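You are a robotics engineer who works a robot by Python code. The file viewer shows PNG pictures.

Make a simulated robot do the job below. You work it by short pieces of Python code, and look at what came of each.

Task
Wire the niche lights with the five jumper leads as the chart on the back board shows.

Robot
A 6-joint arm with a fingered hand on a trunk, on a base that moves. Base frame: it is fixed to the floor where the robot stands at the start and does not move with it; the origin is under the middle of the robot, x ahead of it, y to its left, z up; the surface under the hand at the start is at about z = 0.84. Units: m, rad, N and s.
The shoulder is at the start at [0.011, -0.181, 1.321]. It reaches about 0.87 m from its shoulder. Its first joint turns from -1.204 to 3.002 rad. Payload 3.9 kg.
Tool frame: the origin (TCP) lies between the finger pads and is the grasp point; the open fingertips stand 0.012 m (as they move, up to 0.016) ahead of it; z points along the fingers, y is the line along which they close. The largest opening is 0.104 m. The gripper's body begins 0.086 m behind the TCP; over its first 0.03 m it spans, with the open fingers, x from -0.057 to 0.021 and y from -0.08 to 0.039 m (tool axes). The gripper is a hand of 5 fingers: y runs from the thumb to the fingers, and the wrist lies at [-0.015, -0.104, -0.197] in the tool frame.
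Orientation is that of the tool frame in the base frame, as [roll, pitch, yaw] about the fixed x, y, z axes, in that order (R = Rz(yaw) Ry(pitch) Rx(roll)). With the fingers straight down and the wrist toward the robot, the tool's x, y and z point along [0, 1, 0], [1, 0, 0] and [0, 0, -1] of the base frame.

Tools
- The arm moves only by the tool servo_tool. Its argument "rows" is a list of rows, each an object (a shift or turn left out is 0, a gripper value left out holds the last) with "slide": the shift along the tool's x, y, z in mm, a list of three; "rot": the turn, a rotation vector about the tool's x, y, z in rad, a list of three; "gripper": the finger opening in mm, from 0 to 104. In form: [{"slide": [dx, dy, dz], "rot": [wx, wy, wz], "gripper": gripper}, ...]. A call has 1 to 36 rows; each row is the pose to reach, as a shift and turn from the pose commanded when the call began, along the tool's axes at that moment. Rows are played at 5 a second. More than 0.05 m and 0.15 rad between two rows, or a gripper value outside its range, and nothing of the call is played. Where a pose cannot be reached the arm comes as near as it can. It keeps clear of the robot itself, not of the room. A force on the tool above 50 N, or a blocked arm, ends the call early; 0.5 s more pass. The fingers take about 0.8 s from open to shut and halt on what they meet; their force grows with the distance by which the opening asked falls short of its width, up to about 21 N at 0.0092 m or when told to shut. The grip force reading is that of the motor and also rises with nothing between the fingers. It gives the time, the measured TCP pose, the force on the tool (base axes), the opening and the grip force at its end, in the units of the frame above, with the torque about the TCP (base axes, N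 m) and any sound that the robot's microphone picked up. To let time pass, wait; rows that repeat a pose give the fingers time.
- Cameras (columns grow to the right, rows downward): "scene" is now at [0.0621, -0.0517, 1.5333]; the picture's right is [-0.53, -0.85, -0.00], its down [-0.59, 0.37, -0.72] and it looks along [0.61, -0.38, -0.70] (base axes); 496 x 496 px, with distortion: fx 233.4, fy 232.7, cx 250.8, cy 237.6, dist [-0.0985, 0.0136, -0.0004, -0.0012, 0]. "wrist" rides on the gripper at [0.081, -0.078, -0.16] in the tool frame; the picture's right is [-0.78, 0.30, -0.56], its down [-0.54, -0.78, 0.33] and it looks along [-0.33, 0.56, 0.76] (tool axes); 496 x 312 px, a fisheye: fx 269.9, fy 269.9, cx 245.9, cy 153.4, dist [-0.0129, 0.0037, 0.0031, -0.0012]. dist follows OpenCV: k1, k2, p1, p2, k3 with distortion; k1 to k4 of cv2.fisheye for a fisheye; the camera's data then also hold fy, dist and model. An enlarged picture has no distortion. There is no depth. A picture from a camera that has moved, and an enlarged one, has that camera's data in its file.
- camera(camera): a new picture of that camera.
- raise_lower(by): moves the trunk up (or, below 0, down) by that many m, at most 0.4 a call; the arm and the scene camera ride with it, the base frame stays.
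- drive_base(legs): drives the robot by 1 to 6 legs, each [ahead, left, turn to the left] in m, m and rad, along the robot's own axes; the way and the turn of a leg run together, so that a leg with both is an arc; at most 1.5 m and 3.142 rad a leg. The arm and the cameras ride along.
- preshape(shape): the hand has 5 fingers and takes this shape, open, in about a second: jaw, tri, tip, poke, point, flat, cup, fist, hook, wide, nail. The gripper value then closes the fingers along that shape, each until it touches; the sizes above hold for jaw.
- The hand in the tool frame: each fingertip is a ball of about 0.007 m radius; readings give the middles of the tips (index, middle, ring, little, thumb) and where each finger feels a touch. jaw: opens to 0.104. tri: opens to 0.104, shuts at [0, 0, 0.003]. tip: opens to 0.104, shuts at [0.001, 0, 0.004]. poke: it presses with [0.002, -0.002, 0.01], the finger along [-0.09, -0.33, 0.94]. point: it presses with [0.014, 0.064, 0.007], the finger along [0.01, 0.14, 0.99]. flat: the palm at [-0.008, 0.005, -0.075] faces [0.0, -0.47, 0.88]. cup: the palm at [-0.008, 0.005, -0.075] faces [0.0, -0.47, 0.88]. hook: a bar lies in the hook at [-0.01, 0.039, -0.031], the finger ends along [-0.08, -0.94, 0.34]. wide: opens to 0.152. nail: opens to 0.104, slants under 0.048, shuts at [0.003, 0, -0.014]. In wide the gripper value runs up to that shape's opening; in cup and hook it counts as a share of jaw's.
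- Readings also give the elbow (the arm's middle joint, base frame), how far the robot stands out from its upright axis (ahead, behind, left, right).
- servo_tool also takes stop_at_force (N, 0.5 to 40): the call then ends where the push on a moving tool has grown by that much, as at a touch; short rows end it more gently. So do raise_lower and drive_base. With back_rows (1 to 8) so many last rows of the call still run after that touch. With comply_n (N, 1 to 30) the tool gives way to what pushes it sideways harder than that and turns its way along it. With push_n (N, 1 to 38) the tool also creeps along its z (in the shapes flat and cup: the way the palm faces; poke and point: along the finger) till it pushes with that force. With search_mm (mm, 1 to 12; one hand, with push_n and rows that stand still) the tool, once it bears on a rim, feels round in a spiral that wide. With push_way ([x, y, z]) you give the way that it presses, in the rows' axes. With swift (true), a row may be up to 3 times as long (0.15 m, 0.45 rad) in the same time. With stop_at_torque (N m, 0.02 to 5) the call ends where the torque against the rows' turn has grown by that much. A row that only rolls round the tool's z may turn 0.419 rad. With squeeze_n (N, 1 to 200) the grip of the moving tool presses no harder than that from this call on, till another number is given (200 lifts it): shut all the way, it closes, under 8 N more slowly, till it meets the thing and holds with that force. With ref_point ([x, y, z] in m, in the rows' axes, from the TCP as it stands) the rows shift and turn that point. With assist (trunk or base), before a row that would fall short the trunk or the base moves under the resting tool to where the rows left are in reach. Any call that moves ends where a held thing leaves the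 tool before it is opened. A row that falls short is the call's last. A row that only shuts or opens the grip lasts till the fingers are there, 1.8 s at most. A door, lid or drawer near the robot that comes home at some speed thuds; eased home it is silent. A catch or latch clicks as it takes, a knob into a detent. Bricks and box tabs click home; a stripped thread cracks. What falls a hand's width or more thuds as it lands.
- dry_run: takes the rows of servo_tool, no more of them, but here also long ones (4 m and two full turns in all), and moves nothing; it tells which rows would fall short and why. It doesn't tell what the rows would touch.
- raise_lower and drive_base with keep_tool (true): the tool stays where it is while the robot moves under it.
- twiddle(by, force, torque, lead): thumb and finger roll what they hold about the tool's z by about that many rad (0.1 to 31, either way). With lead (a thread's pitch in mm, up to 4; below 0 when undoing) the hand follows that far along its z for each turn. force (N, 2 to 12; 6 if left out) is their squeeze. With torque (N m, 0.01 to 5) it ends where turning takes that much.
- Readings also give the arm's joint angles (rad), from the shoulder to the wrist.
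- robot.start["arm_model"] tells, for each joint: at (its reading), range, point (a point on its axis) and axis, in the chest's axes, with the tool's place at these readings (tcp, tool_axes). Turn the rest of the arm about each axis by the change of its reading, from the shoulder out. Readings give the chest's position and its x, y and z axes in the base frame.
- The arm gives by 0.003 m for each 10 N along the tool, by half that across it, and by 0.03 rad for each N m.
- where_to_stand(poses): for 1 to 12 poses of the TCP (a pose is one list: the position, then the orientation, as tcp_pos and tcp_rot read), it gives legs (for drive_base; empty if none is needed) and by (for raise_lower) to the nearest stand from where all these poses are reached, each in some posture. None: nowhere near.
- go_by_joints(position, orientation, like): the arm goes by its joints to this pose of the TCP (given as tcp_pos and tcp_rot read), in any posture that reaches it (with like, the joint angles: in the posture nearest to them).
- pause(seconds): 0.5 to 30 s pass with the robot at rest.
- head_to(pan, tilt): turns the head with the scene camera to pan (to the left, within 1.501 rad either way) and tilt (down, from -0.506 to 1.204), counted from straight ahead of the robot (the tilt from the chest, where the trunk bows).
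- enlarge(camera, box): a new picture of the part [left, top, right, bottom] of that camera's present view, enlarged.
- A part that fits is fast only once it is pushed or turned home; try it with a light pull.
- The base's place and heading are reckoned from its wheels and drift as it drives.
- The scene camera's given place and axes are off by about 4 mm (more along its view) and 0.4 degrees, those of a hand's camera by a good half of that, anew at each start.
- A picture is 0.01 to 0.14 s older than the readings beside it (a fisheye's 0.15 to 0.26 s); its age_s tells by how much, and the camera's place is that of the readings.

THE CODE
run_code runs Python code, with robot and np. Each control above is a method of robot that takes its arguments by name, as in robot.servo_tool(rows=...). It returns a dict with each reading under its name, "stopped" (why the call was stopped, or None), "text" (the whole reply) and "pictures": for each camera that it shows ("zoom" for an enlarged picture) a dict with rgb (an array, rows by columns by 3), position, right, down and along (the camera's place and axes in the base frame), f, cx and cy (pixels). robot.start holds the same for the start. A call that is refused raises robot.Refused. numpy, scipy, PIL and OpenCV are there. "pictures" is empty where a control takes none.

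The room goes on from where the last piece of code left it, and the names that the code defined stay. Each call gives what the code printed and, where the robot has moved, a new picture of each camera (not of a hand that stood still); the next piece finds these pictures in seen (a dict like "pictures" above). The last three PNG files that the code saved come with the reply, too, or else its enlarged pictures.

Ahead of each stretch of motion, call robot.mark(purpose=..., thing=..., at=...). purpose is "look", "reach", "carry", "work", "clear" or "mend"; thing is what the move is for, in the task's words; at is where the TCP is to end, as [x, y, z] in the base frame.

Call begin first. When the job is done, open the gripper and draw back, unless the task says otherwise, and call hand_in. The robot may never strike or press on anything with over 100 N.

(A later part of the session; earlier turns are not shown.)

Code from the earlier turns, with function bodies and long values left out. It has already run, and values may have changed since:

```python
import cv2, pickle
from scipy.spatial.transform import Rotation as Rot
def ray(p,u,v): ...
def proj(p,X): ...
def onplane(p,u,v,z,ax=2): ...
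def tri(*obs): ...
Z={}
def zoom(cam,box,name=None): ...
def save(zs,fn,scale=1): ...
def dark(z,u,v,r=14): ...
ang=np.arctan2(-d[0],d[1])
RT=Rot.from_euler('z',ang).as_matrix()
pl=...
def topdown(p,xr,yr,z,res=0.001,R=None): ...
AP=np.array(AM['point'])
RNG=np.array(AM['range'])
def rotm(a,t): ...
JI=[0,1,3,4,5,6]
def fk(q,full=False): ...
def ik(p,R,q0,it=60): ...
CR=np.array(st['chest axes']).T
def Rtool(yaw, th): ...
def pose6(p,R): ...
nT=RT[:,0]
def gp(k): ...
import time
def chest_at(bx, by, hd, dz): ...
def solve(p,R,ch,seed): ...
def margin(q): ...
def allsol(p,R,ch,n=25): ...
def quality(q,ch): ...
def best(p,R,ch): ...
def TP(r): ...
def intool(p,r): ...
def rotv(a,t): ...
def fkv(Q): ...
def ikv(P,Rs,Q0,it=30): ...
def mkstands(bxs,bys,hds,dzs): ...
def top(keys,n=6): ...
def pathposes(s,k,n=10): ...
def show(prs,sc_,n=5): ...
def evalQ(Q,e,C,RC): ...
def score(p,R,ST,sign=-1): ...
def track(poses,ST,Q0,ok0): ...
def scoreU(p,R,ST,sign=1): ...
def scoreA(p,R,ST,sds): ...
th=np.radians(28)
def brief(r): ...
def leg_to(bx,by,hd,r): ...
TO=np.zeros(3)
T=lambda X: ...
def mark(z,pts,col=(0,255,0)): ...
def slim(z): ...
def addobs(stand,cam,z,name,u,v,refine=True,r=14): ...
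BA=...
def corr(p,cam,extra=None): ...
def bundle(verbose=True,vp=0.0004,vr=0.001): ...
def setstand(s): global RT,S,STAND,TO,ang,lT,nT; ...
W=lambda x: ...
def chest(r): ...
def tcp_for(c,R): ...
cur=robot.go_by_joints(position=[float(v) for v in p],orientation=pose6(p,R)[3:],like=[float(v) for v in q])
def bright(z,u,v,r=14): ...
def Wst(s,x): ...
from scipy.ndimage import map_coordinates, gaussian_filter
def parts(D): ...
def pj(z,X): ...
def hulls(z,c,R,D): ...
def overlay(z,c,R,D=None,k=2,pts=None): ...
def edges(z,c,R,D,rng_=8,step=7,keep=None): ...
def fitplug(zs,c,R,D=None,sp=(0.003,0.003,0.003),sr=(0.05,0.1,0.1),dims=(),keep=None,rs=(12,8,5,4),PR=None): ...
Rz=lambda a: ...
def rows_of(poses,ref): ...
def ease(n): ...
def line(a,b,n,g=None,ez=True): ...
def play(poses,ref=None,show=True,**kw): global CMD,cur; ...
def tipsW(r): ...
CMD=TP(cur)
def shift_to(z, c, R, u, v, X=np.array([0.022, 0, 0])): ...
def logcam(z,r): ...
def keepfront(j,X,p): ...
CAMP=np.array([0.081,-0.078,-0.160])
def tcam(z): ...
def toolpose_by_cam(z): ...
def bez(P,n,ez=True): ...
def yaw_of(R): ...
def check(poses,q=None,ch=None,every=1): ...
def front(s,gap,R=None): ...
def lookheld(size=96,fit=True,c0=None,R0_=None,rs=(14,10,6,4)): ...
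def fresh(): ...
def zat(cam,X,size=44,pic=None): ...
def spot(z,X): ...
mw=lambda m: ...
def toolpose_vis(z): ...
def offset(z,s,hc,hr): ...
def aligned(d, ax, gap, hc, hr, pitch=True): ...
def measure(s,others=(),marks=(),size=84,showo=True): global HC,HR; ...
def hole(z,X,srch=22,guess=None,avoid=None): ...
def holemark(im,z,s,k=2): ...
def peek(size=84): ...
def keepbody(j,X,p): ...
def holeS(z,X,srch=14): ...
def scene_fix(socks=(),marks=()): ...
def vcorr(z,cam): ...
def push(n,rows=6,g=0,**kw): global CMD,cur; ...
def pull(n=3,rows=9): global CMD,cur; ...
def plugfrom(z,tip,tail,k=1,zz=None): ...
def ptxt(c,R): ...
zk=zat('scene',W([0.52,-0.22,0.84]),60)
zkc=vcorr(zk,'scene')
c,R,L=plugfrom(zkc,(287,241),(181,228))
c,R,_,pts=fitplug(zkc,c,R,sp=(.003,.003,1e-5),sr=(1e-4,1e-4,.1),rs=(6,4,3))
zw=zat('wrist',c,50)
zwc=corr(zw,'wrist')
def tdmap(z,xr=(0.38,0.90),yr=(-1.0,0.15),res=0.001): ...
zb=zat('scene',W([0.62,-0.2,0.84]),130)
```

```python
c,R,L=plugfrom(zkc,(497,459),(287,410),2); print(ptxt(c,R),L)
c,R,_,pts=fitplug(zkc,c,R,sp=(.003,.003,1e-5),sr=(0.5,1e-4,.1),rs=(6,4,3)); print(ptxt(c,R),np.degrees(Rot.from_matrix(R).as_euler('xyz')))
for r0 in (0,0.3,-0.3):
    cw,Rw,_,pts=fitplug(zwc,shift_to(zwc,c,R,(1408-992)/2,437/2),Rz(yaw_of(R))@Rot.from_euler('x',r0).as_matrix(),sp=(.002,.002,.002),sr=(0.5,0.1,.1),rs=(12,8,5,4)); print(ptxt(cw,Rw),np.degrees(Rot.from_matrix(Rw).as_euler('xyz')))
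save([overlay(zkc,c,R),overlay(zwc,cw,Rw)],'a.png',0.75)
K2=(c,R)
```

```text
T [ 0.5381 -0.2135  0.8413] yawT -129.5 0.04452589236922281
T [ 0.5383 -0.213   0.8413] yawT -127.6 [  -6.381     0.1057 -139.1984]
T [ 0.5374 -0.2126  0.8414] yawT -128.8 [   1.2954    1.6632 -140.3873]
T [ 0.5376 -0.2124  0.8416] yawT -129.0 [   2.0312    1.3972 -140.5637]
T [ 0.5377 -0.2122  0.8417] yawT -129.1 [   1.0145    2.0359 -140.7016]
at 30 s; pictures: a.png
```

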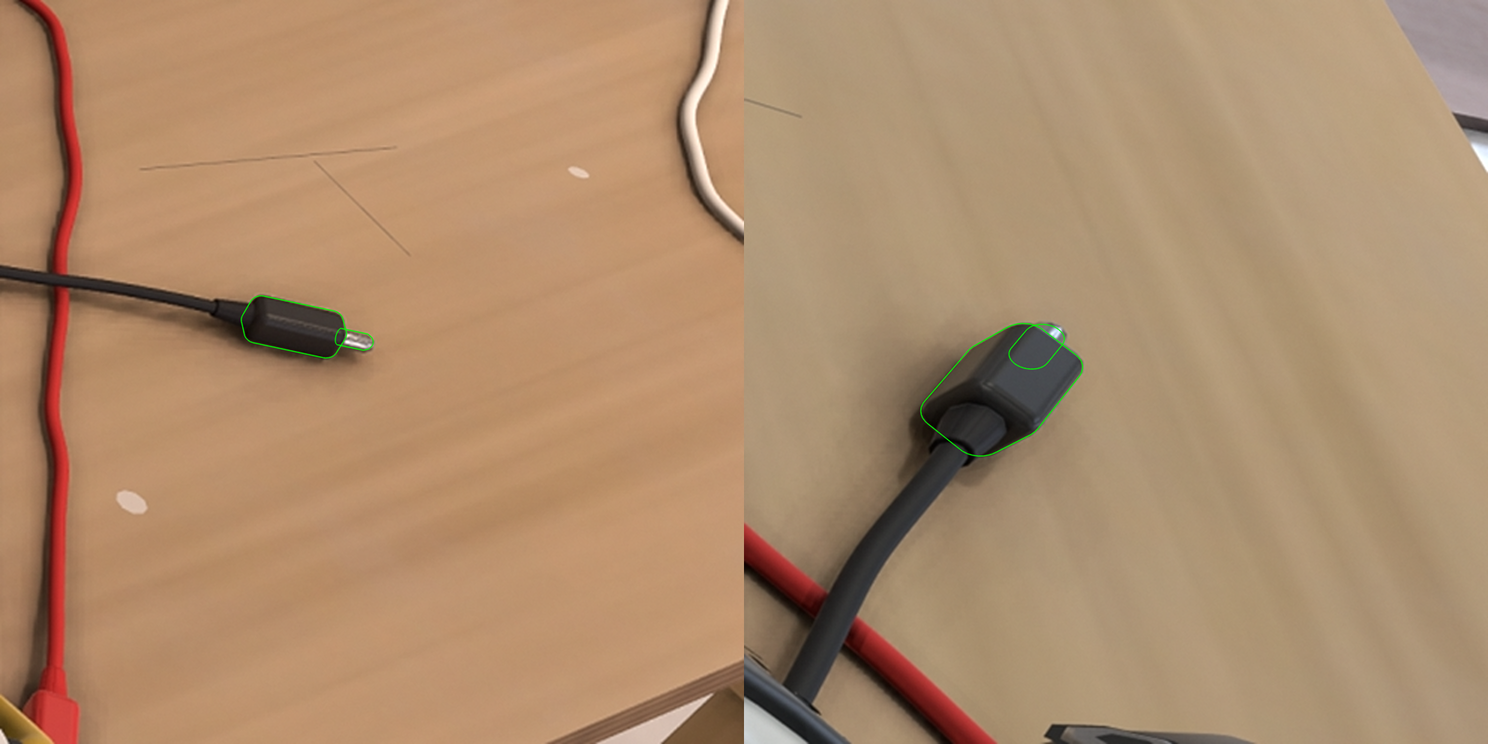

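```python
K2=(W([0.5376,-0.2125,BA['zt']+0.006]),Rz(ang+np.radians(-129)))
def chest_at(bx,by,hd,dz):
    Rh=Rz(hd+ang); dr=max(-dz,0)
    return W([bx,by,0])+Rh@np.array([-0.0284+0.08*dr,-0.0043,1.3195+dz]), Rh@Rot.from_euler('y',0.48*dr).as_matrix()@CR
def evalQ(Q,e,C,RC):
    pc,Rc,pts,axs=fkv(Q)
    m=np.minimum(Q-RNG[:,0],RNG[:,1]-Q)[:,JI].min(1); m=np.minimum(m,Q[:,3]-0.25)
    J=np.concatenate([np.cross(axs,pc[:,None]-pts),0.25*axs],2)
    sv=np.linalg.svd(J,compute_uv=False)[:,-1]
    el=(C-TO+np.einsum('nij,nj->ni',RC,pts[:,2]))@RT
    clr=np.hypot(np.maximum(0.40-el[:,0],0),np.maximum(el[:,2]-0.84,0))
    return np.where((e<1.5e-3)&(clr>0.115),np.minimum(m,sv*8),-1)
print(chest_at(0.158,0.435,np.radians(10.4),-0.112),chest(cur))
def gpose(c,yaw,h=0.0):
    R=Rtool(yaw,th); return c-R@np.array([0,-0.002,0.0095])+np.array([0,0,h]),R
def spose(s,gap=0.0): return S[s]-gap*nT-Rtool(ang,th)@np.array([0.0195,-0.003,0.019]),Rtool(ang,th)
def seedscore(p,R,ST,seed):
    L,C,RC=ST; out=np.full(len(L),-1.0);QQ=np.zeros((len(L),7))
    w=p+R@np.array([-0.015,-0.104,-0.197]); idx=np.nonzero(np.linalg.norm(w-C-RC@AP[1],axis=1)<0.66)[0]
    if len(idx):
        P=np.einsum('nji,nj->ni',RC[idx],p-C[idx]); Rs=RC[idx].transpose(0,2,1)@R
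        Q,e,pts=ikv(P,Rs,np.tile(np.array(seed,float),(len(idx),1)),25); out[idx]=evalQ(Q,e,C[idx],RC[idx]); QQ[idx]=Q
    return out,QQ
def carrypath(c,yaw,s,n=14,hz=0.05):
    p0=gpose(c,yaw)[0]; pe=spose(s,0.012)[0]
    pts,ts=bez([p0,p0+[0,0,hz],pe-0.08*nT+[0,0,0.005],pe],n,False)
    return [(p,Rtool(yaw+(ang-yaw)*t,th)) for p,t in zip(pts,ts)]+[spose(s,-0.014)]
ST=mkstands([0.04,0.10,0.15],np.arange(-0.3,0.51,0.05),[15,25,35,45,55,65,75],[0.03,-0.04,-0.11,-0.18,-0.25,-0.32])
t0=time.time(); yk=ang+np.radians(-129)
for nm,seed,yaw in [('ccw low',[-0.5,1.1,0,1.3,-1.5,1.6,1.0],yk),('ccw up',[-0.7,1.9,0,1.2,-1.3,1.6,0.8],yk),('cw',[-0.4,1.05,0,1.5,1.6,-1.6,-1.8],yk+2*np.pi)]:
    m0,Q0=seedscore(*gpose(K2[0],yaw),ST,seed)
    m,Q=track(carrypath(K2[0],yaw,'rin'),ST,Q0,m0)
    print(nm,'grasp best',ST[0][np.argmax(m0)],m0.max().round(2),Q0[np.argmax(m0)][JI].round(2))
    for i in np.argsort(-m)[:6]:
        if m[i]>0: print('   ',ST[0][i],round(m[i],2),Q0[i][JI].round(2),Q[i][JI].round(2))
print(time.time()-t0)
```

```text
(array([0.2205, 0.3967, 1.2075]), array([[ 0.9981,  0.0205,  0.0575],
       [-0.0202,  0.9998, -0.006 ],
       [-0.0576,  0.0048,  0.9983]])) (array([0.2198, 0.3975, 1.2069]), array([[ 0.998 ,  0.0208,  0.0593],
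       [-0.0206,  0.9998, -0.0045],
       [-0.0594,  0.0033,  0.9982]]))
ccw low grasp best [ 0.15 -0.2  45.   -0.32] 0.55 [-0.21  1.99  1.88 -0.54  1.46  1.73]
    [ 0.1   0.1  55.    0.03] 0.31 [-0.66  1.12  0.84 -1.28  1.59  0.8 ] [-0.36  1.24  1.05 -2.55  1.14 -0.59]
    [ 0.15  0.2  45.    0.03] 0.29 [-0.59  1.12  0.77 -1.45  1.65  0.64] [-0.42  1.27  1.12 -2.56  1.04 -0.64]
    [ 0.04  0.05 65.    0.03] 0.28 [-0.58  1.07  0.58 -1.25  1.67  0.72] [-0.29  1.22  0.75 -2.48  1.06 -0.7 ]
    [ 0.1   0.2  25.   -0.18] 0.27 [-0.83  1.92  1.06 -0.82  1.72  0.69] [-0.88  2.3   1.06 -1.51  0.8  -0.77]
    [ 0.1   0.15 55.    0.03] 0.24 [-0.66  1.1   0.68 -1.29  1.63  0.64] [-0.5   1.29  0.96 -2.43  0.98 -0.61]
    [ 0.15  0.25 45.    0.03] 0.24 [-0.5   1.09  0.53 -1.55  1.69  0.44] [-0.5   1.3   0.99 -2.46  0.88 -0.69]
ccw up grasp best [ 0.15 -0.2  45.   -0.32] 0.55 [-0.21  1.99  1.88 -0.54  1.46  1.73]
    [ 0.1   0.1  55.    0.03] 0.31 [-0.66  1.12  0.84 -1.28  1.59  0.8 ] [-0.36  1.24  1.05 -2.55  1.14 -0.59]
    [ 0.15  0.2  45.    0.03] 0.29 [-0.59  1.12  0.77 -1.45  1.65  0.64] [-0.42  1.27  1.12 -2.56  1.04 -0.64]
    [ 0.04  0.05 65.    0.03] 0.28 [-0.58  1.07  0.58 -1.25  1.67  0.72] [-0.29  1.22  0.75 -2.48  1.06 -0.7 ]
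    [ 0.1   0.2  25.   -0.18] 0.27 [-0.83  1.92  1.06 -0.82  1.72  0.69] [-0.88  2.3   1.06 -1.51  0.8  -0.77]
    [ 0.1   0.15 55.    0.03] 0.24 [-0.66  1.1   0.68 -1.29  1.63  0.64] [-0.5   1.29  0.96 -2.43  0.98 -0.61]
    [ 0.15  0.25 45.    0.03] 0.24 [-0.5   1.09  0.53 -1.55  1.69  0.44] [-0.5   1.3   0.99 -2.46  0.88 -0.69]
cw grasp best [ 0.15 -0.3  75.    0.03] 0.53 [-0.39  0.99  1.7   1.76 -1.36 -1.09]
    [ 0.15 -0.25 55.    0.03] 0.07 [ 0.03  0.54  1.6   1.29 -1.94 -1.15] [ 0.48  0.28  0.94 -0.51 -1.64  2.56]
    [ 0.1  -0.25 55.    0.03] 0.03 [ 0.17  0.56  1.38  1.25 -1.98 -1.28] [ 0.68  0.32  0.58 -0.53 -1.46  2.58]
    [ 0.15 -0.3  55.    0.03] 0.01 [ 0.17  0.41  1.5   1.15 -2.   -1.16] [ 0.63  0.21  0.71 -0.59 -1.59  2.62]
3.028390645980835
at 30 s; pictures: none, as the robot has not moved
```

```python
PT={}
for k,(n,a,b) in pl.items():
    zc0=corr(Z[n],'scene'); a0=BA['stands'][0]
    A,B=[Rz(a0[2]).T@(onplane(zc0,*uv,BA['zt']+0.006)-np.array([a0[0],a0[1],0])) for uv in (a,b)]
    d=(A-B)/np.linalg.norm(A-B); PT[k]=((A+B)/2,np.arctan2(d[1],d[0])); print(k,PT[k][0],round(np.degrees(PT[k][1]),1))
PT['k2']=(T(K2[0]),np.radians(-129))
PW=lambda k:(W(PT[k][0]),PT[k][1]+ang)
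FAM={'flip':[-0.5,1.1,0,1.2,-1.7,1.6,0.5],'flipup':[-0.7,1.9,0,1.2,-1.3,1.6,0.5],'front':[0.6,0.6,0,0.9,-0.2,-1.5,2.5],'left':[0.1,0.5,0,1.6,1.0,-1.1,0.0]}
def job(k,s,ST,fam):
    c,y=PW(k); m0,Q0=seedscore(*gpose(c,y),ST,FAM[fam])
    m1,_=track([gpose(c,y,0.03),gpose(c,y,0.06)],ST,Q0,m0)
    m,Q=track(carrypath(c,y,s),ST,Q0,m1); return m,Q0,Q
def rank(res,n=6):
    m=np.min([r[0] for r in res],0)
    for i in np.argsort(-m)[:n]:
        if m[i]>0: print('   ',ST[0][i],round(m[i],2),*[(r[1][i][JI].round(1),r[2][i][JI].round(1)) for r in res[:2]])
ST=mkstands([0.07,0.11,0.15],np.arange(-0.3,0.26,0.04),[35,42,50,57,65,75],[0.03,0,-0.04,-0.08,-0.14,-0.2])
rk=job('k2','rin',ST,'flip'); print('k2');rank([rk])
for fam in ('flip','front'):
    r1=job('w1','rout',ST,fam); r2=job('w2','sin',ST,fam)
    print(fam,'k2+w1');rank([rk,r1]); print(fam,'k2+w1+w2');rank([rk,r1,r2]); print(fam,'w1+w2');rank([r1,r2])
```

```text
y1 [0.705  0.0147 0.8413] -21.5
y2 [ 0.687  -0.0298  0.8413] -21.1
r1 [ 0.4957 -0.0095  0.8413] 142.3
r2 [ 0.4512 -0.0463  0.8413] 134.9
k1 [ 0.5603 -0.2376  0.8413] -86.0
k2 [ 0.5108 -0.2273  0.8413] -84.0
w1 [ 0.6401 -0.5184  0.8413] -51.7
w2 [ 0.6024 -0.5477  0.8413] -52.6
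b1 [ 0.4785 -0.4211  0.8413] 93.1
b2 [ 0.4309 -0.4243  0.8413] 93.5
k2
    [ 0.15  0.26 42.    0.03] 0.19 (array([-0.3,  1.1,  0.5, -1.7,  1.7,  0.4]), array([-0.3,  1.2,  1. , -2.6,  0.9, -0.8]))
    [ 0.15  0.26 35.    0.  ] 0.16 (array([-0.2,  1.1,  0.6, -1.8,  1.8,  0.5]), array([-0.1,  1.2,  1. , -2.7,  1.1, -1. ]))
    [ 0.11  0.22 42.    0.  ] 0.15 (array([-0.3,  1.1,  0.6, -1.7,  1.8,  0.5]), array([-0.1,  1.2,  0.9, -2.7,  1.1, -0.9]))
    [ 0.11  0.22 50.    0.03] 0.12 (array([-0.4,  1.1,  0.4, -1.6,  1.7,  0.4]), array([-0.4,  1.3,  0.9, -2.5,  0.9, -0.8]))
    [ 0.15  0.22 42.    0.03] 0.12 (array([-0.4,  1.1,  0.7, -1.6,  1.7,  0.6]), array([-0.3,  1.2,  1.1, -2.6,  1. , -0.8]))
    [ 0.07  0.18 50.    0.  ] 0.11 (array([-0.3,  1.1,  0.4, -1.6,  1.8,  0.5]), array([-0.1,  1.2,  0.8, -2.6,  1. , -0.9]))
flip k2+w1
flip k2+w1+w2
flip w1+w2
front k2+w1
front k2+w1+w2
front w1+w2
at 30 s; pictures: none, as the robot has not moved
```

```python
def job(k,s,ST,fam,lift=0.04):
    c,y=PW(k); m0,Q0=seedscore(*gpose(c,y),ST,FAM[fam])
    m1,_=track([gpose(c,y,lift/2),gpose(c,y,lift)],ST,Q0,m0)
    m,Q=track(carrypath(c,y,s),ST,Q0,m1); return m,Q0,Q
ST=mkstands([0.08,0.11,0.14],np.arange(0.02,0.31,0.03),[10,15,20,25,30,35],[-0.08,-0.11,-0.14,-0.17,-0.2,-0.24])
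rk=job('k2','rin',ST,'flipup'); print('k2');rank([rk])
for fam in ('flipup','front'):
    r1=job('w1','rout',ST,fam); r2=job('w2','sin',ST,fam)
    print(fam,'k2+w1');rank([rk,r1],4); print(fam,'k2+w1+w2');rank([rk,r1,r2]); print(fam,'w1+w2');rank([r1,r2],4)
```

```text
k2
    [ 0.14  0.17 25.   -0.14] 0.23 (array([-0.8,  1.9,  1.3, -0.9,  1.6,  0.8]), array([-0.9,  2.3,  1.3, -1.7,  0.8, -0.5]))
    [ 0.11  0.17 25.   -0.17] 0.21 (array([-0.8,  1.9,  1.2, -0.8,  1.7,  0.8]), array([-0.9,  2.4,  1.1, -1.5,  0.8, -0.7]))
    [ 0.11  0.14 30.   -0.14] 0.2 (array([-0.8,  1.8,  1.2, -0.9,  1.6,  0.9]), array([-0.9,  2.3,  1.2, -1.6,  0.8, -0.5]))
    [ 0.14  0.23 20.   -0.17] 0.2 (array([-0.8,  1.9,  1.1, -0.9,  1.7,  0.7]), array([-0.9,  2.3,  1.2, -1.6,  0.8, -0.7]))
    [ 0.08  0.14 30.   -0.17] 0.19 (array([-0.8,  1.9,  1.1, -0.8,  1.7,  0.8]), array([-0.9,  2.3,  1.1, -1.5,  0.8, -0.7]))
    [ 0.11  0.11 30.   -0.14] 0.19 (array([-0.9,  1.9,  1.3, -0.8,  1.5,  0.9]), array([-0.9,  2.4,  1.2, -1.6,  0.8, -0.5]))
flipup k2+w1
    [ 0.14  0.23 15.   -0.24] 0.1 (array([-0.7,  2. ,  1.2, -0.9,  1.8,  0.7]), array([-0.7,  2.4,  1.2, -1.5,  0.8, -0.9])) (array([-1. ,  2. ,  0.5, -1.3,  1.1, -0.9]), array([-0.7,  2.3,  1.1, -1.5,  0.8, -1. ]))
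    [ 0.14  0.2  15.   -0.24] 0.04 (array([-0.7,  2.1,  1.2, -0.8,  1.8,  0.8]), array([-0.7,  2.5,  1.2, -1.4,  0.8, -0.8])) (array([-0.8,  2. ,  0.7, -1.5,  1.2, -0.8]), array([-0.7,  2.4,  1.1, -1.5,  0.8, -0.9]))
    [ 0.08  0.17 20.   -0.24] 0.04 (array([-0.8,  2.1,  1.1, -0.7,  1.8,  0.7]), array([-0.9,  2.5,  1. , -1.3,  0.9, -0.9])) (array([-1. ,  2. ,  0.5, -1.3,  1.2, -0.9]), array([-0.9,  2.4,  0.9, -1.3,  0.8, -1. ]))
    [ 0.14  0.2  15.   -0.2 ] 0.03 (array([-0.8,  2.1,  1.2, -0.7,  1.7,  0.7]), array([-0.9,  2.5,  1.2, -1.4,  0.8, -0.7])) (array([-1. ,  2. ,  0.6, -1.3,  1.1, -0.8]), array([-0.9,  2.4,  1.1, -1.5,  0.7, -0.8]))
flipup k2+w1+w2
    [ 0.08  0.17 20.   -0.24] 0.01 (array([-0.8,  2.1,  1.1, -0.7,  1.8,  0.7]), array([-0.9,  2.5,  1. , -1.3,  0.9, -0.9])) (array([-1. ,  2. ,  0.5, -1.3,  1.2, -0.9]), array([-0.9,  2.4,  0.9, -1.3,  0.8, -1. ]))
    [ 0.11  0.2  15.   -0.24] 0.0 (array([-0.8,  2.2,  1.1, -0.7,  1.8,  0.7]), array([-0.8,  2.5,  1. , -1.3,  0.8, -0.9])) (array([-1. ,  2.1,  0.5, -1.2,  1.1, -0.9]), array([-0.8,  2.4,  0.9, -1.3,  0.8, -1. ]))
flipup w1+w2
    [ 0.11  0.2  15.   -0.24] 0.11 (array([-1. ,  2.1,  0.5, -1.2,  1.1, -0.9]), array([-0.8,  2.4,  0.9, -1.3,  0.8, -1. ])) (array([-0.9,  2. ,  0.5, -1.4,  1.1, -0.9]), array([-1. ,  2.3,  0.6, -1. ,  0.7, -1.5]))
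    [ 0.11  0.17 15.   -0.24] 0.07 (array([-0.9,  2.1,  0.7, -1.4,  1.2, -0.8]), array([-0.8,  2.5,  1. , -1.3,  0.8, -1. ])) (array([-0.7,  1.9,  0.7, -1.6,  1.2, -0.8]), array([-0.9,  2.3,  0.7, -1.1,  0.7, -1.4]))
    [ 0.08  0.14 20.   -0.2 ] 0.06 (array([-1. ,  2. ,  0.6, -1.3,  1.2, -0.7]), array([-1. ,  2.5,  0.9, -1.3,  0.8, -0.9])) (array([-0.9,  1.9,  0.7, -1.5,  1.2, -0.7]), array([-1.1,  2.3,  0.6, -1. ,  0.7, -1.3]))
    [ 0.11  0.17 15.   -0.2 ] 0.06 (array([-1.1,  2.1,  0.6, -1.2,  1.1, -0.7]), array([-1. ,  2.5,  1. , -1.3,  0.7, -0.9])) (array([-0.9,  2. ,  0.7, -1.4,  1.1, -0.7]), array([-1.1,  2.3,  0.7, -1. ,  0.6, -1.3]))
front k2+w1
    [ 0.08  0.14 25.   -0.14] 0.04 (array([-1.1,  2.1,  1.1, -0.5,  1.6,  0.7]), array([-1.1,  2.5,  0.9, -1.3,  0.8, -0.7])) (array([ 0.4,  1. ,  0.8,  0.2, -1.6,  2.5]), array([ 0.7,  0.6,  1. , -0.2, -1.4,  1.9]))
    [ 0.11  0.2  20.   -0.14] 0.03 (array([-1.1,  2.1,  1. , -0.6,  1.6,  0.6]), array([-1.1,  2.5,  1. , -1.4,  0.7, -0.7])) (array([ 0.8,  1. ,  0.4, -0.1, -1.3,  2.3]), array([ 0.7,  0.6,  1.1, -0.2, -1.4,  1.8]))
    [ 0.08  0.17 25.   -0.14] 0.02 (array([-1.1,  2.1,  1. , -0.5,  1.6,  0.6]), array([-1.1,  2.4,  0.9, -1.3,  0.7, -0.8])) (array([ 0.6,  1. ,  0.5,  0. , -1.4,  2.4]), array([ 0.7,  0.7,  1. , -0.2, -1.4,  1.8]))
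front k2+w1+w2
front w1+w2
    [ 0.14  0.14 10.   -0.08] 0.36 (array([ 0.6,  0.7,  0.7, -0.2, -1.5,  2.4]), array([ 0.7,  0.3,  1. , -0.5, -1.3,  1.8])) (array([ 0.5,  0.8,  0.8, -0.1, -1.5,  2.4]), array([ 0.8,  0.5,  0.7, -0.3, -1.1,  1.7]))
    [ 0.14  0.17 10.   -0.11] 0.33 (array([ 0.7,  0.7,  0.7, -0.2, -1.5,  2.3]), array([ 0.8,  0.3,  1. , -0.4, -1.3,  1.8])) (array([ 0.5,  0.8,  0.8, -0.1, -1.5,  2.3]), array([ 0.9,  0.5,  0.7, -0.3, -1.1,  1.7]))
    [ 0.11  0.11 15.   -0.08] 0.33 (array([ 0.6,  0.7,  0.7, -0.2, -1.5,  2.5]), array([ 0.8,  0.3,  0.9, -0.5, -1.3,  1.9])) (array([ 0.4,  0.8,  0.9,  0. , -1.6,  2.5]), array([ 0.8,  0.5,  0.7, -0.3, -1.1,  1.8]))
    [ 0.14  0.14 15.   -0.08] 0.32 (array([ 0.4,  0.8,  0.8, -0. , -1.5,  2.5]), array([ 0.6,  0.4,  1.1, -0.4, -1.3,  1.9])) (array([ 0.2,  0.9,  1. ,  0.1, -1.5,  2.5]), array([ 0.7,  0.6,  0.9, -0.2, -1.1,  1.8]))
at 30 s; pictures: none, as the robot has not moved
```

```python
ST=mkstands([0.10,0.12,0.14],np.arange(0.04,0.27,0.02),[22,26,30,34,38,42],[-0.112,-0.14])
rk=job('k2','rin',ST,'flipup',0.05)
for dz in (-0.112,-0.14):
    print(dz); rank([(np.where(ST[0][:,3]==dz,rk[0],-1),rk[1],rk[2])],7)
m=np.where(ST[0][:,3]==-0.112,rk[0],-1); i=np.argmax(m); b=ST[0][i]; chn=(ST[1][i],ST[2][i])
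def jpath(q0,q1,ch,n=11):
    for t in np.linspace(0,1,n):
        pc,Rc,pts,_=fk(q0+(q1-q0)*t,True); Wc=lambda x:T(ch[0]+ch[1]@x).round(3)
        print(round(t,2),'tcp',Wc(pc),'cam',Wc(pc+Rc@CAMP),'wrist',Wc(pts[4]),'elb',Wc(pts[2]))
pr=CMD[0]-0.16*nT+np.array([0,0,0.11])
q0,e=solve(pr,CMD[1],chest(cur),cur['joint angles']); print(q0,e)
c,y=PW('k2'); q1,e=solve(*gpose(c,y,0.05),chn,rk[1][i]); print(q1,e)
jpath(q0,q1,chn)
```

```text
-0.112
    [ 0.14   0.1   30.    -0.112] 0.16 (array([-0.9,  1.9,  1.4, -0.8,  1.4,  0.9]), array([-1. ,  2.4,  1.3, -1.7,  0.8, -0.3]))
    [ 0.14   0.2   26.    -0.112] 0.15 (array([-1. ,  1.9,  1.1, -0.8,  1.5,  0.7]), array([-1. ,  2.3,  1.2, -1.7,  0.7, -0.5]))
    [ 0.14   0.18  26.    -0.112] 0.15 (array([-1. ,  1.9,  1.2, -0.8,  1.5,  0.7]), array([-1. ,  2.3,  1.2, -1.7,  0.8, -0.5]))
    [ 0.12   0.06  34.    -0.112] 0.14 (array([-0.9,  1.9,  1.4, -0.7,  1.4,  1. ]), array([-1. ,  2.4,  1.3, -1.6,  0.9, -0.3]))
    [ 0.14   0.16  26.    -0.112] 0.14 (array([-1. ,  1.9,  1.2, -0.8,  1.5,  0.8]), array([-1. ,  2.4,  1.2, -1.7,  0.8, -0.4]))
    [ 0.12   0.14  30.    -0.112] 0.14 (array([-1. ,  1.9,  1.2, -0.8,  1.5,  0.8]), array([-1. ,  2.3,  1.2, -1.6,  0.8, -0.4]))
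    [ 0.14   0.22  26.    -0.112] 0.14 (array([-1. ,  1.8,  1.1, -0.8,  1.6,  0.6]), array([-1. ,  2.2,  1.2, -1.7,  0.7, -0.5]))
-0.14
    [ 0.12  0.18 26.   -0.14] 0.2 (array([-0.9,  1.9,  1.2, -0.8,  1.6,  0.7]), array([-0.9,  2.3,  1.1, -1.6,  0.8, -0.6]))
    [ 0.14  0.2  22.   -0.14] 0.2 (array([-0.9,  2. ,  1.2, -0.8,  1.6,  0.7]), array([-1. ,  2.4,  1.2, -1.6,  0.7, -0.6]))
    [ 0.14  0.22 22.   -0.14] 0.2 (array([-1. ,  1.9,  1.1, -0.8,  1.6,  0.7]), array([-0.9,  2.3,  1.2, -1.6,  0.7, -0.6]))
    [ 0.12  0.16 26.   -0.14] 0.19 (array([-0.9,  1.9,  1.2, -0.8,  1.6,  0.8]), array([-1. ,  2.4,  1.2, -1.6,  0.8, -0.5]))
    [ 0.1   0.14 30.   -0.14] 0.19 (array([-0.9,  1.9,  1.2, -0.8,  1.6,  0.8]), array([-1. ,  2.3,  1.1, -1.6,  0.8, -0.6]))
    [ 0.12  0.2  26.   -0.14] 0.18 (array([-0.9,  1.9,  1.1, -0.8,  1.6,  0.7]), array([-0.9,  2.3,  1.1, -1.6,  0.8, -0.6]))
    [ 0.14  0.14 26.   -0.14] 0.18 (array([-0.8,  1.9,  1.3, -0.9,  1.5,  0.9]), array([-0.9,  2.4,  1.3, -1.7,  0.8, -0.4]))
[-0.0985  1.4154  0.      2.0716  0.6375 -1.6549  2.451 ] 0.029007121369583666
[-0.5239  1.6368  0.      1.4309 -1.0762  1.7238  1.1302] 4.715633399261519e-06
0.0 tcp [ 0.776 -0.164  0.991] cam [ 0.76  -0.094  1.173] wrist [ 0.654 -0.098  1.166] elb [ 0.43  -0.317  1.151]
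0.1 tcp [ 0.824 -0.135  1.012] cam [ 0.758 -0.073  1.186] wrist [ 0.66  -0.107  1.162] elb [ 0.429 -0.319  1.157]
0.2 tcp [ 0.853 -0.098  1.035] cam [ 0.743 -0.05   1.189] wrist [ 0.666 -0.115  1.156] elb [ 0.429 -0.32   1.163]
0.3 tcp [ 0.859 -0.057  1.049] cam [ 0.716 -0.032  1.18 ] wrist [ 0.67  -0.123  1.149] elb [ 0.43 -0.32  1.17]
0.4 tcp [ 0.842 -0.017  1.046] cam [ 0.681 -0.026  1.157] wrist [ 0.674 -0.13   1.141] elb [ 0.431 -0.32   1.176]
0.5 tcp [0.806 0.009 1.023] cam [ 0.646 -0.036  1.125] wrist [ 0.677 -0.138  1.131] elb [ 0.432 -0.32   1.182]
0.6 tcp [0.756 0.015 0.984] cam [ 0.615 -0.066  1.092] wrist [ 0.68  -0.146  1.12 ] elb [ 0.434 -0.319  1.187]
0.7 tcp [ 0.698 -0.007  0.94 ] cam [ 0.593 -0.111  1.068] wrist [ 0.682 -0.155  1.107] elb [ 0.436 -0.318  1.193]
0.8 tcp [ 0.639 -0.058  0.903] cam [ 0.584 -0.163  1.058] wrist [ 0.684 -0.165  1.094] elb [ 0.439 -0.317  1.198]
0.9 tcp [ 0.584 -0.129  0.887] cam [ 0.587 -0.214  1.063] wrist [ 0.685 -0.177  1.08 ] elb [ 0.441 -0.315  1.203]
1.0 tcp [ 0.539 -0.208  0.9  ] cam [ 0.602 -0.254  1.079] wrist [ 0.687 -0.191  1.067] elb [ 0.444 -0.313  1.208]
at 30 s; pictures: none, as the robot has not moved
```

```python
stand=(0.14,0.19,26,-0.112); chn=chest_at(stand[0],stand[1],np.radians(stand[2]),stand[3])
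c,y=PW('k2'); q=np.array([-1.0,1.9,0,1.15,-0.8,1.5,0.7])
for h in (0,0.02,0.04,0.06,0.08):
    q,e=solve(*gpose(c,y,h),chn,q); print(h,q.round(2),round(e,4),evalQ(q[None],np.array([e]),chn[0][None],chn[1][None]).round(2))
    if h==0.06: q1=q.copy()
for back,up in [(0.05,0.07),(0.09,0.08)]:
    pr=CMD[0]-back*nT+np.array([0,0,up])
    q0,e=solve(pr,CMD[1],chest(cur),cur['joint angles']); print(q0,e)
    jpath(q0,q1,chest(cur))
```

```text
0 [-1.    1.87  0.    1.17 -0.79  1.52  0.72] 0.0 [0.15]
0.02 [-0.86  1.81  0.    1.2  -0.9   1.6   0.77] 0.0 [0.29]
0.04 [-0.71  1.75  0.    1.22 -1.01  1.7   0.83] 0.0 [0.28]
0.06 [-0.53  1.66  0.    1.23 -1.14  1.82  0.89] 0.0 [0.17]
0.08 [-0.29  1.53  0.    1.23 -1.31  2.01  0.95] 0.0023 [-1.]
[ 0.5725  0.6442  0.      1.4487 -0.0969 -1.6016  1.7261] 5.316414378875192e-06
0.0 tcp [ 0.775 -0.05   0.959] cam [0.776 0.027 1.138] wrist [0.675 0.059 1.127] elb [0.399 0.095 0.99 ]
0.1 tcp [ 0.793 -0.101  0.987] cam [0.76  0.023 1.134] wrist [0.657 0.029 1.108] elb [0.371 0.064 0.994]
0.2 tcp [ 0.808 -0.122  1.018] cam [0.738 0.03  1.12 ] wrist [0.639 0.003 1.094] elb [0.345 0.035 1.005]
0.3 tcp [ 0.82  -0.112  1.039] cam [0.71  0.04  1.095] wrist [ 0.622 -0.019  1.086] elb [0.321 0.01  1.022]
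0.4 tcp [ 0.822 -0.08   1.036] cam [0.672 0.043 1.061] wrist [ 0.607 -0.038  1.081] elb [ 0.302 -0.012  1.044]
0.5 tcp [ 0.806 -0.039  1.007] cam [0.626 0.034 1.028] wrist [ 0.595 -0.054  1.079] elb [ 0.288 -0.03   1.07 ]
0.6 tcp [ 0.765 -0.005  0.96 ] cam [0.576 0.012 1.006] wrist [ 0.586 -0.065  1.079] elb [ 0.28  -0.044  1.099]
0.7 tcp [0.697 0.012 0.909] cam [ 0.528 -0.022  1.002] wrist [ 0.58  -0.073  1.079] elb [ 0.278 -0.053  1.13 ]
0.8 tcp [0.609 0.005 0.875] cam [ 0.493 -0.06   1.018] wrist [ 0.577 -0.078  1.08 ] elb [ 0.283 -0.058  1.16 ]
0.9 tcp [ 0.515 -0.021  0.873] cam [ 0.476 -0.094  1.05 ] wrist [ 0.578 -0.08   1.079] elb [ 0.293 -0.058  1.188]
1.0 tcp [ 0.434 -0.055  0.91 ] cam [ 0.482 -0.117  1.089] wrist [ 0.581 -0.079  1.076] elb [ 0.309 -0.054  1.214]
[ 0.4099  0.7712  0.      1.6666  0.0394 -1.6984  1.8276] 6.860899375930128e-07
0.0 tcp [ 0.735 -0.05   0.969] cam [0.736 0.027 1.148] wrist [0.635 0.059 1.137] elb [0.359 0.056 0.994]
0.1 tcp [ 0.764 -0.088  0.999] cam [0.727 0.031 1.149] wrist [0.625 0.036 1.121] elb [0.337 0.031 1.005]
0.2 tcp [ 0.789 -0.1    1.03 ] cam [0.712 0.045 1.138] wrist [0.614 0.015 1.11 ] elb [0.318 0.009 1.021]
0.3 tcp [ 0.807 -0.084  1.049] cam [0.69  0.059 1.113] wrist [ 0.604 -0.003  1.101] elb [ 0.302 -0.01   1.04 ]
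0.4 tcp [ 0.812 -0.048  1.044] cam [0.657 0.066 1.078] wrist [ 0.596 -0.02   1.094] elb [ 0.289 -0.026  1.063]
0.5 tcp [ 0.797 -0.008  1.013] cam [0.615 0.057 1.042] wrist [ 0.589 -0.034  1.089] elb [ 0.281 -0.039  1.088]
0.6 tcp [0.757 0.023 0.964] cam [0.569 0.032 1.016] wrist [ 0.583 -0.047  1.086] elb [ 0.278 -0.049  1.114]
0.7 tcp [0.691 0.034 0.912] cam [ 0.525 -0.006  1.008] wrist [ 0.58  -0.057  1.083] elb [ 0.279 -0.055  1.141]
0.8 tcp [0.605 0.02  0.876] cam [ 0.492 -0.049  1.02 ] wrist [ 0.578 -0.066  1.081] elb [ 0.285 -0.058  1.167]
0.9 tcp [ 0.514 -0.014  0.873] cam [ 0.477 -0.088  1.05 ] wrist [ 0.578 -0.073  1.079] elb [ 0.295 -0.058  1.192]
1.0 tcp [ 0.434 -0.055  0.91 ] cam [ 0.482 -0.117  1.089] wrist [ 0.581 -0.079  1.076] elb [ 0.309 -0.054  1.214]
at 30 s; pictures: none, as the robot has not moved
```

```python
qg,e=solve(*gpose(c,y,0.04),chn,q1)
qmid=qg+np.array([0.22,0.1,0,0,0,-0.1,0])
pr=CMD[0]-0.08*nT+np.array([0,0,0.085]); q0,e=solve(pr,CMD[1],chest(cur),cur['joint angles'])
jpath(q0,qmid,chest(cur)); print(); jpath(qmid,qg,chn,4)
p0,R0c=CMD
pts,ts=bez([p0,p0-0.012*nT+[0,0,0.04],pr],6)
P=[(p0,R0c,26),(p0,R0c,32)]+[(p,R0c,32) for p in pts]
check(P)
robot.mark(purpose='clear',thing='black lead plug in DRIVER OUT',at=[float(v) for v in pr])
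play(P)
fresh(); z=zat('wrist',S['drv']-0.012*nT,70); zc=corr(z,'wrist')
save(overlay(zc,S['drv']-0.013*nT,RT),'a.png')
```

```text
0.0 tcp [ 0.745 -0.05   0.974] cam [0.746 0.027 1.153] wrist [0.645 0.059 1.142] elb [0.372 0.066 0.993]
0.1 tcp [ 0.767 -0.1    1.008] cam [0.736 0.023 1.157] wrist [0.633 0.03  1.131] elb [0.348 0.035 1.007]
0.2 tcp [ 0.787 -0.123  1.046] cam [0.721 0.029 1.15 ] wrist [0.621 0.004 1.125] elb [0.327 0.009 1.027]
0.3 tcp [ 0.804 -0.119  1.076] cam [0.701 0.037 1.132] wrist [ 0.61  -0.018  1.124] elb [ 0.31  -0.014  1.052]
0.4 tcp [ 0.815 -0.093  1.085] cam [0.673 0.041 1.106] wrist [ 0.602 -0.036  1.126] elb [ 0.297 -0.032  1.081]
0.5 tcp [ 0.812 -0.057  1.07 ] cam [0.639 0.033 1.079] wrist [ 0.597 -0.05   1.131] elb [ 0.29  -0.046  1.113]
0.6 tcp [ 0.791 -0.024  1.034] cam [0.6   0.012 1.059] wrist [ 0.595 -0.06   1.137] elb [ 0.288 -0.054  1.147]
0.7 tcp [ 0.747 -0.006  0.989] cam [ 0.563 -0.019  1.055] wrist [ 0.597 -0.066  1.144] elb [ 0.293 -0.058  1.18 ]
0.8 tcp [ 0.684 -0.007  0.952] cam [ 0.535 -0.053  1.07 ] wrist [ 0.603 -0.067  1.151] elb [ 0.303 -0.056  1.212]
0.9 tcp [ 0.609 -0.025  0.937] cam [ 0.523 -0.083  1.102] wrist [ 0.612 -0.065  1.157] elb [ 0.318 -0.049  1.242]
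1.0 tcp [ 0.538 -0.053  0.954] cam [ 0.528 -0.101  1.143] wrist [ 0.624 -0.058  1.16 ] elb [ 0.338 -0.037  1.267]

0.0 tcp [ 0.638 -0.178  0.954] cam [ 0.642 -0.227  1.143] wrist [ 0.723 -0.16   1.16 ] elb [ 0.442 -0.217  1.267]
0.33 tcp [ 0.607 -0.187  0.929] cam [ 0.631 -0.235  1.117] wrist [ 0.714 -0.169  1.124] elb [ 0.441 -0.22   1.253]
0.67 tcp [ 0.574 -0.197  0.907] cam [ 0.617 -0.244  1.092] wrist [ 0.702 -0.18   1.09 ] elb [ 0.439 -0.224  1.239]
1.0 tcp [ 0.539 -0.208  0.89 ] cam [ 0.602 -0.254  1.069] wrist [ 0.687 -0.191  1.057] elb [ 0.435 -0.228  1.227]
margins [0.69, 0.69, 0.66, 0.61, 0.52, 0.43, 0.36, 0.31] end q [ 0.47  0.74  0.    1.62  0.   -1.69  1.79] step 0.028 0
t 33.4 stop None tcp [ 0.7175 -0.1911  0.9741] T [ 0.7444 -0.049   0.9741] rot [-3.137, -0.487, -0.256] F [0.3, 0.2, 0.8] M [-0.02, 0.03, -0.03] open 0.0346 gf 0.0 
 q [0.461, 0.731, 0.0, 1.648, -0.007, -1.716, 1.789] base [0.2399, 0.3998, -0.018] chest [0.22, 0.3971, 1.2082] tips [0.0, 0.023, 0.0027] [0.0002, -0.0242, 0.0021]
  joints allow a turn about the tool's z of: [0.698, -0.698]
  err mm [-0.8242  0.9245  0.3   ] mrad [0. 0. 0.]
at 33 s; pictures: scene, wrist, a.png
```

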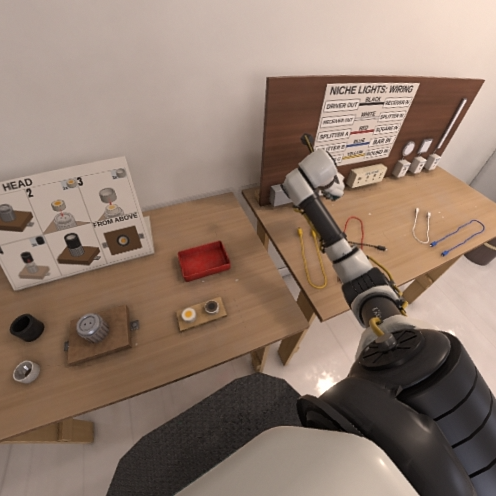

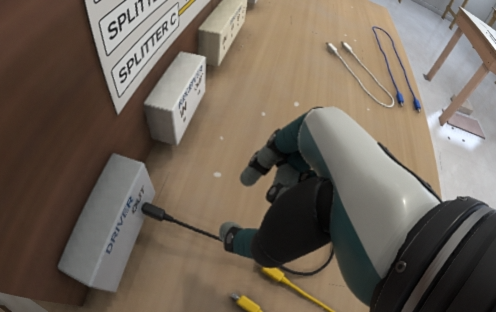

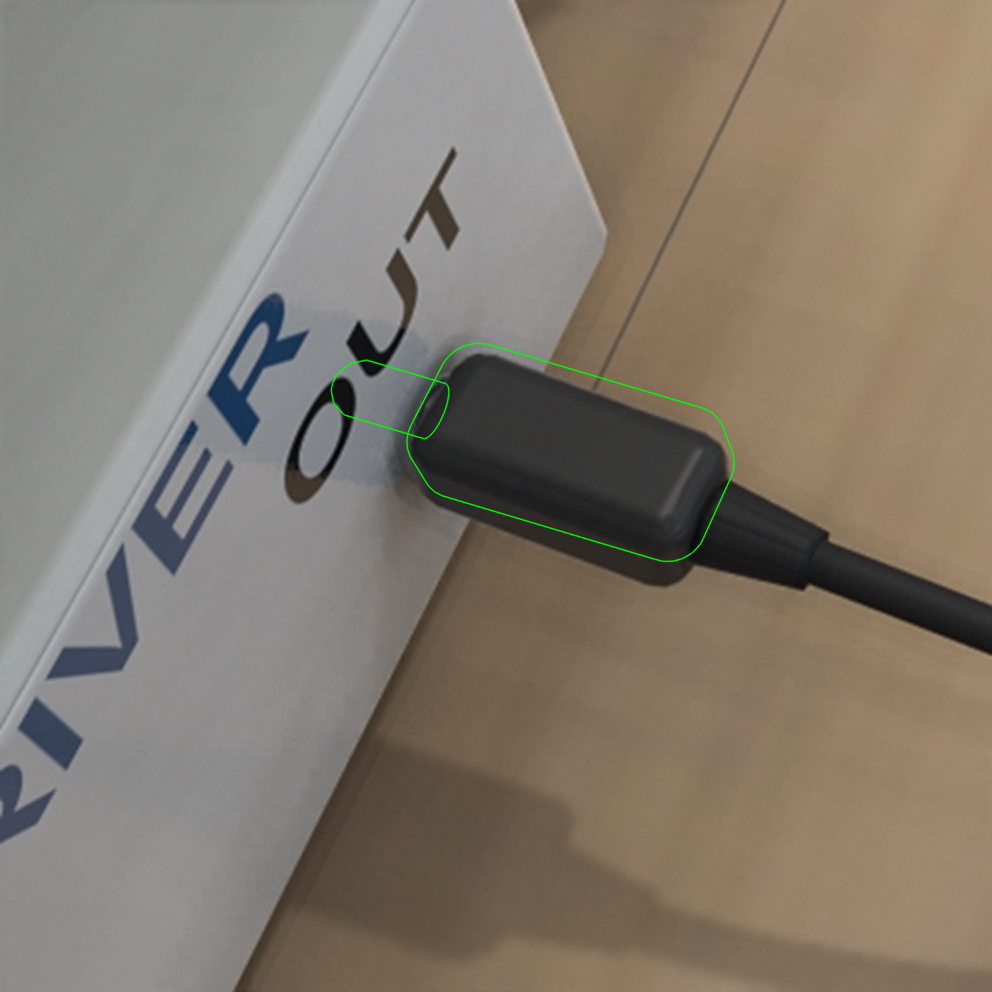

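```python
def fkW(q,ch):
    p,R=fk(q); return ch[0]+ch[1]@p,ch[1]@R
def gojoints(p,R,q):
    global cur,CMD
    cur=robot.go_by_joints(position=[float(v) for v in p],orientation=pose6(p,R)[3:],like=[float(v) for v in q]); brief(cur); CMD=(np.array(p),R)
    print('  err',(TP(cur)[0]-p)*1000,'q asked',np.round(q,2))
def drive(bx,by,hd,**kw):
    global cur,CMD
    leg=leg_to(bx,by,hd,cur); print('leg',np.round(leg,3))
    cur=robot.drive_base(legs=[leg],**kw); brief(cur); CMD=TP(cur)
    print('  base in T',T(cur['robot x, y, heading'][:2]+[0]),np.degrees(cur['robot x, y, heading'][2]-ang))
def leg_to(bx,by,hd,r):
    x,y,h=r['robot x, y, heading']; dh=np.radians(hd)+ang-h
    d=Rz(-h)@(W([bx,by,0])-np.array([x,y,0])); k=(dh/2)/np.sin(dh/2) if abs(dh)>1e-4 else 1
    d=Rz(-dh/2)@d*k; return [float(d[0]),float(d[1]),float(dh)]
robot.mark(purpose='reach',thing='black lead, second plug',at=[float(v) for v in gpose(c,y)[0]])
gojoints(*fkW(qmid,chest(cur)),qmid)
if np.abs(np.array(cur['joint angles'])-qmid).max()<0.3 and not cur['stopped']:
    drive(0.14,0.195,26)
```

```text
t 39.3 stop None tcp [ 0.5152 -0.1547  0.955 ] T [ 0.5389 -0.0539  0.955 ] rot [-2.882, -0.253, -2.768] F [0.7, 0.3, -0.5] M [-0.01, 0.01, -0.01] open 0.0346 gf 0.0 
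 q [-0.452, 1.834, 0.0, 1.25, -1.035, 1.607, 0.869] base [0.2399, 0.3998, -0.018] chest [0.2198, 0.3953, 1.2056] tips [0.0, 0.023, 0.0027] [0.0002, -0.0242, 0.0021]
  err [ 0.5567 -0.5531 -0.1551] q asked [-0.49  1.85  0.    1.22 -1.01  1.6   0.83]
leg [-0.092 -0.222  0.27 ]
t 41.6 stop None tcp [ 0.5909 -0.2882  0.9546] T [ 0.6398 -0.1695  0.9546] rot [-2.889, -0.259, -2.494] F [-0.1, -1.0, -0.1] M [0.03, 0.0, 0.01] open 0.0346 gf 0.1 
 q [-0.464, 1.845, 0.0, 1.25, -1.021, 1.609, 0.867] base [0.1716, 0.1707, 0.253] chest [0.1585, 0.1598, 1.2065] tips [0.0, 0.023, 0.0027] [0.0002, -0.0242, 0.0021]
  base in T [0.137  0.1961 0.    ] 26.054042245838353
at 42 s; pictures: scene, wrist
```

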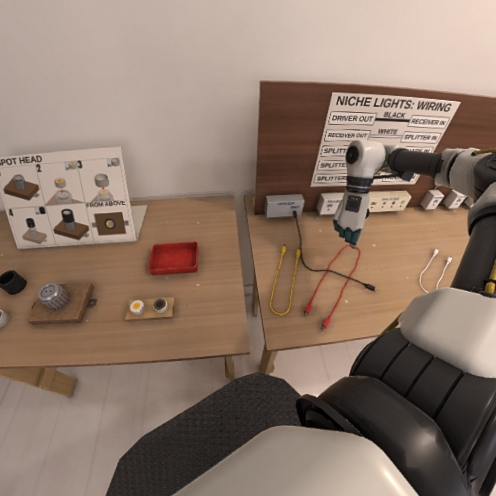

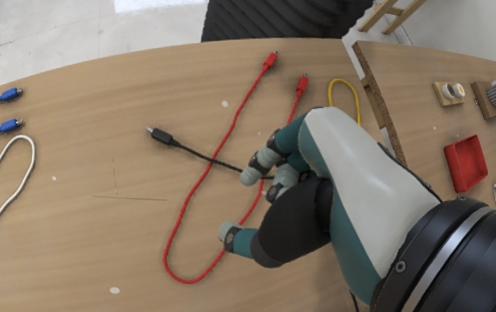

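```python
def findspot(z,cam,X,rad=0.016):
    zc=corr(z,cam); u,v=proj(zc,X); dist=np.linalg.norm(X-zc['position']); r=int(z['f']*rad/dist)
    im=z['rgb'].astype(float); g=im[...,2]/np.maximum(im[...,0],1); b=gaussian_filter(im[...,2],1.5)
    s=b-cv2.medianBlur(z['rgb'][...,2].copy(),min(2*r+1,151))
    yy,xx=np.mgrid[:496,:496]; s=np.where((xx-u)**2+(yy-v)**2<r*r,s,-99)
    j,i=np.unravel_index(np.argmax(s),s.shape)
    m=(b>b[j,i]-0.5*s[j,i]).astype(np.uint8); n,lab=cv2.connectedComponents(m); ys,xs=np.nonzero(lab==lab[j,i])
    ok=s[j,i]>12 and np.ptp(xs)<z['f']*0.016/dist and np.ptp(ys)<z['f']*0.016/dist
    return (xs.mean(),ys.mean()),ok
def sight(items,add=True):
    ims=[]
    for cam,n in items:
        X=S[n] if n in S else mw(n); z=zat(cam,X,40 if cam=='scene' else 56); ok=True
        if n in S: uv=holeS(z,X) if cam=='scene' else hole(z,X)
        else: uv,ok=findspot(z,cam,X)
        if ok and add: addobs(STAND,cam,z,n,*uv,False)
        t=cv2.getRectSubPix(z['rgb'],(124,124),(float(uv[0]),float(uv[1]))).copy(); cv2.drawMarker(t,(62,62),(0,255,0) if ok else (255,0,0),cv2.MARKER_CROSS,9,1); cv2.putText(t,n,(2,12),0,0.45,(0,255,255)); ims.append(t)
    return np.hstack(ims)
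def newstand():
    s=max(BA['stands'])+1; BA['stands'][s]=BA['stands'][STAND].copy(); setstand(s); fresh()
def BUN(v=True): bundle(v,vp=0.0008,vr=0.0022); setstand(STAND)
newstand()
s1=sight([('wrist','m4'),('wrist','m5'),('scene','m4'),('scene','m5'),('scene','m9')]); BUN()
s2=sight([('scene','sin'),('scene','A'),('scene','C'),('scene','round')]); BUN()
save([s1,s2],'b.png')
c,y=PW('k2'); z=zat('wrist',c,64); zc=vcorr(z,'wrist')
def fitlying(zc,c,y,rs=(20,14,8,5,4),free=False):
    c=np.array(c); c[2]=BA['zt']+0.006
    c,R,_,pts=fitplug(zc,c,Rz(y),sp=(.004,.004,1e-5),sr=(1e-4,1e-4,.15),rs=rs)
    if free: c,R,_,pts=fitplug(zc,c,R,sp=(.002,.002,.002),sr=(.2,.1,.1),rs=(5,4)); print('  roll,pitch',np.degrees(Rot.from_matrix(R).as_euler('xyz'))[:2])
    print(ptxt(c,R)); return c,R,overlay(zc,c,R,pts=pts[0])
c,R,im=fitlying(zc,c,y); save(im,'a.png')
```

```text
cost 30.5 n 79 maxres mm 0.42 sz 0.8804+-0.0023 zt 0.8354 sy [-0.0494 -0.1777 -0.2318 -0.352  -0.398  -0.4381 -0.4781 -0.6356 -0.7558 -0.8762]
 stand [ 0.0029  0.003  -0.2006] cams [[-0.0213 -3.5913  1.0578 -2.6188  1.5378  2.2975]
 [-1.1737  1.3113 -1.1054  1.5894 -0.183   0.6806]] max view [0.9428 0.6379 0.595  1.6086 1.387  4.251 ]
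cost 32.9 n 83 maxres mm 0.4 sz 0.8804+-0.0023 zt 0.8354 sy [-0.0495 -0.1777 -0.2318 -0.3519 -0.3979 -0.438  -0.478  -0.6354 -0.7556 -0.876 ]
 stand [ 0.0012  0.0023 -0.1978] cams [[ 0.2816 -3.8341  1.5392 -2.9838  1.4212  2.3107]
 [-1.1674  1.1195 -0.8948  1.4645  0.0322  0.7557]] max view [0.9528 0.6018 0.6617 1.725  1.3802 4.3094]
T [ 0.5383 -0.2128  0.8414] yawT -128.3
at 42 s; pictures: b.png, a.png
```

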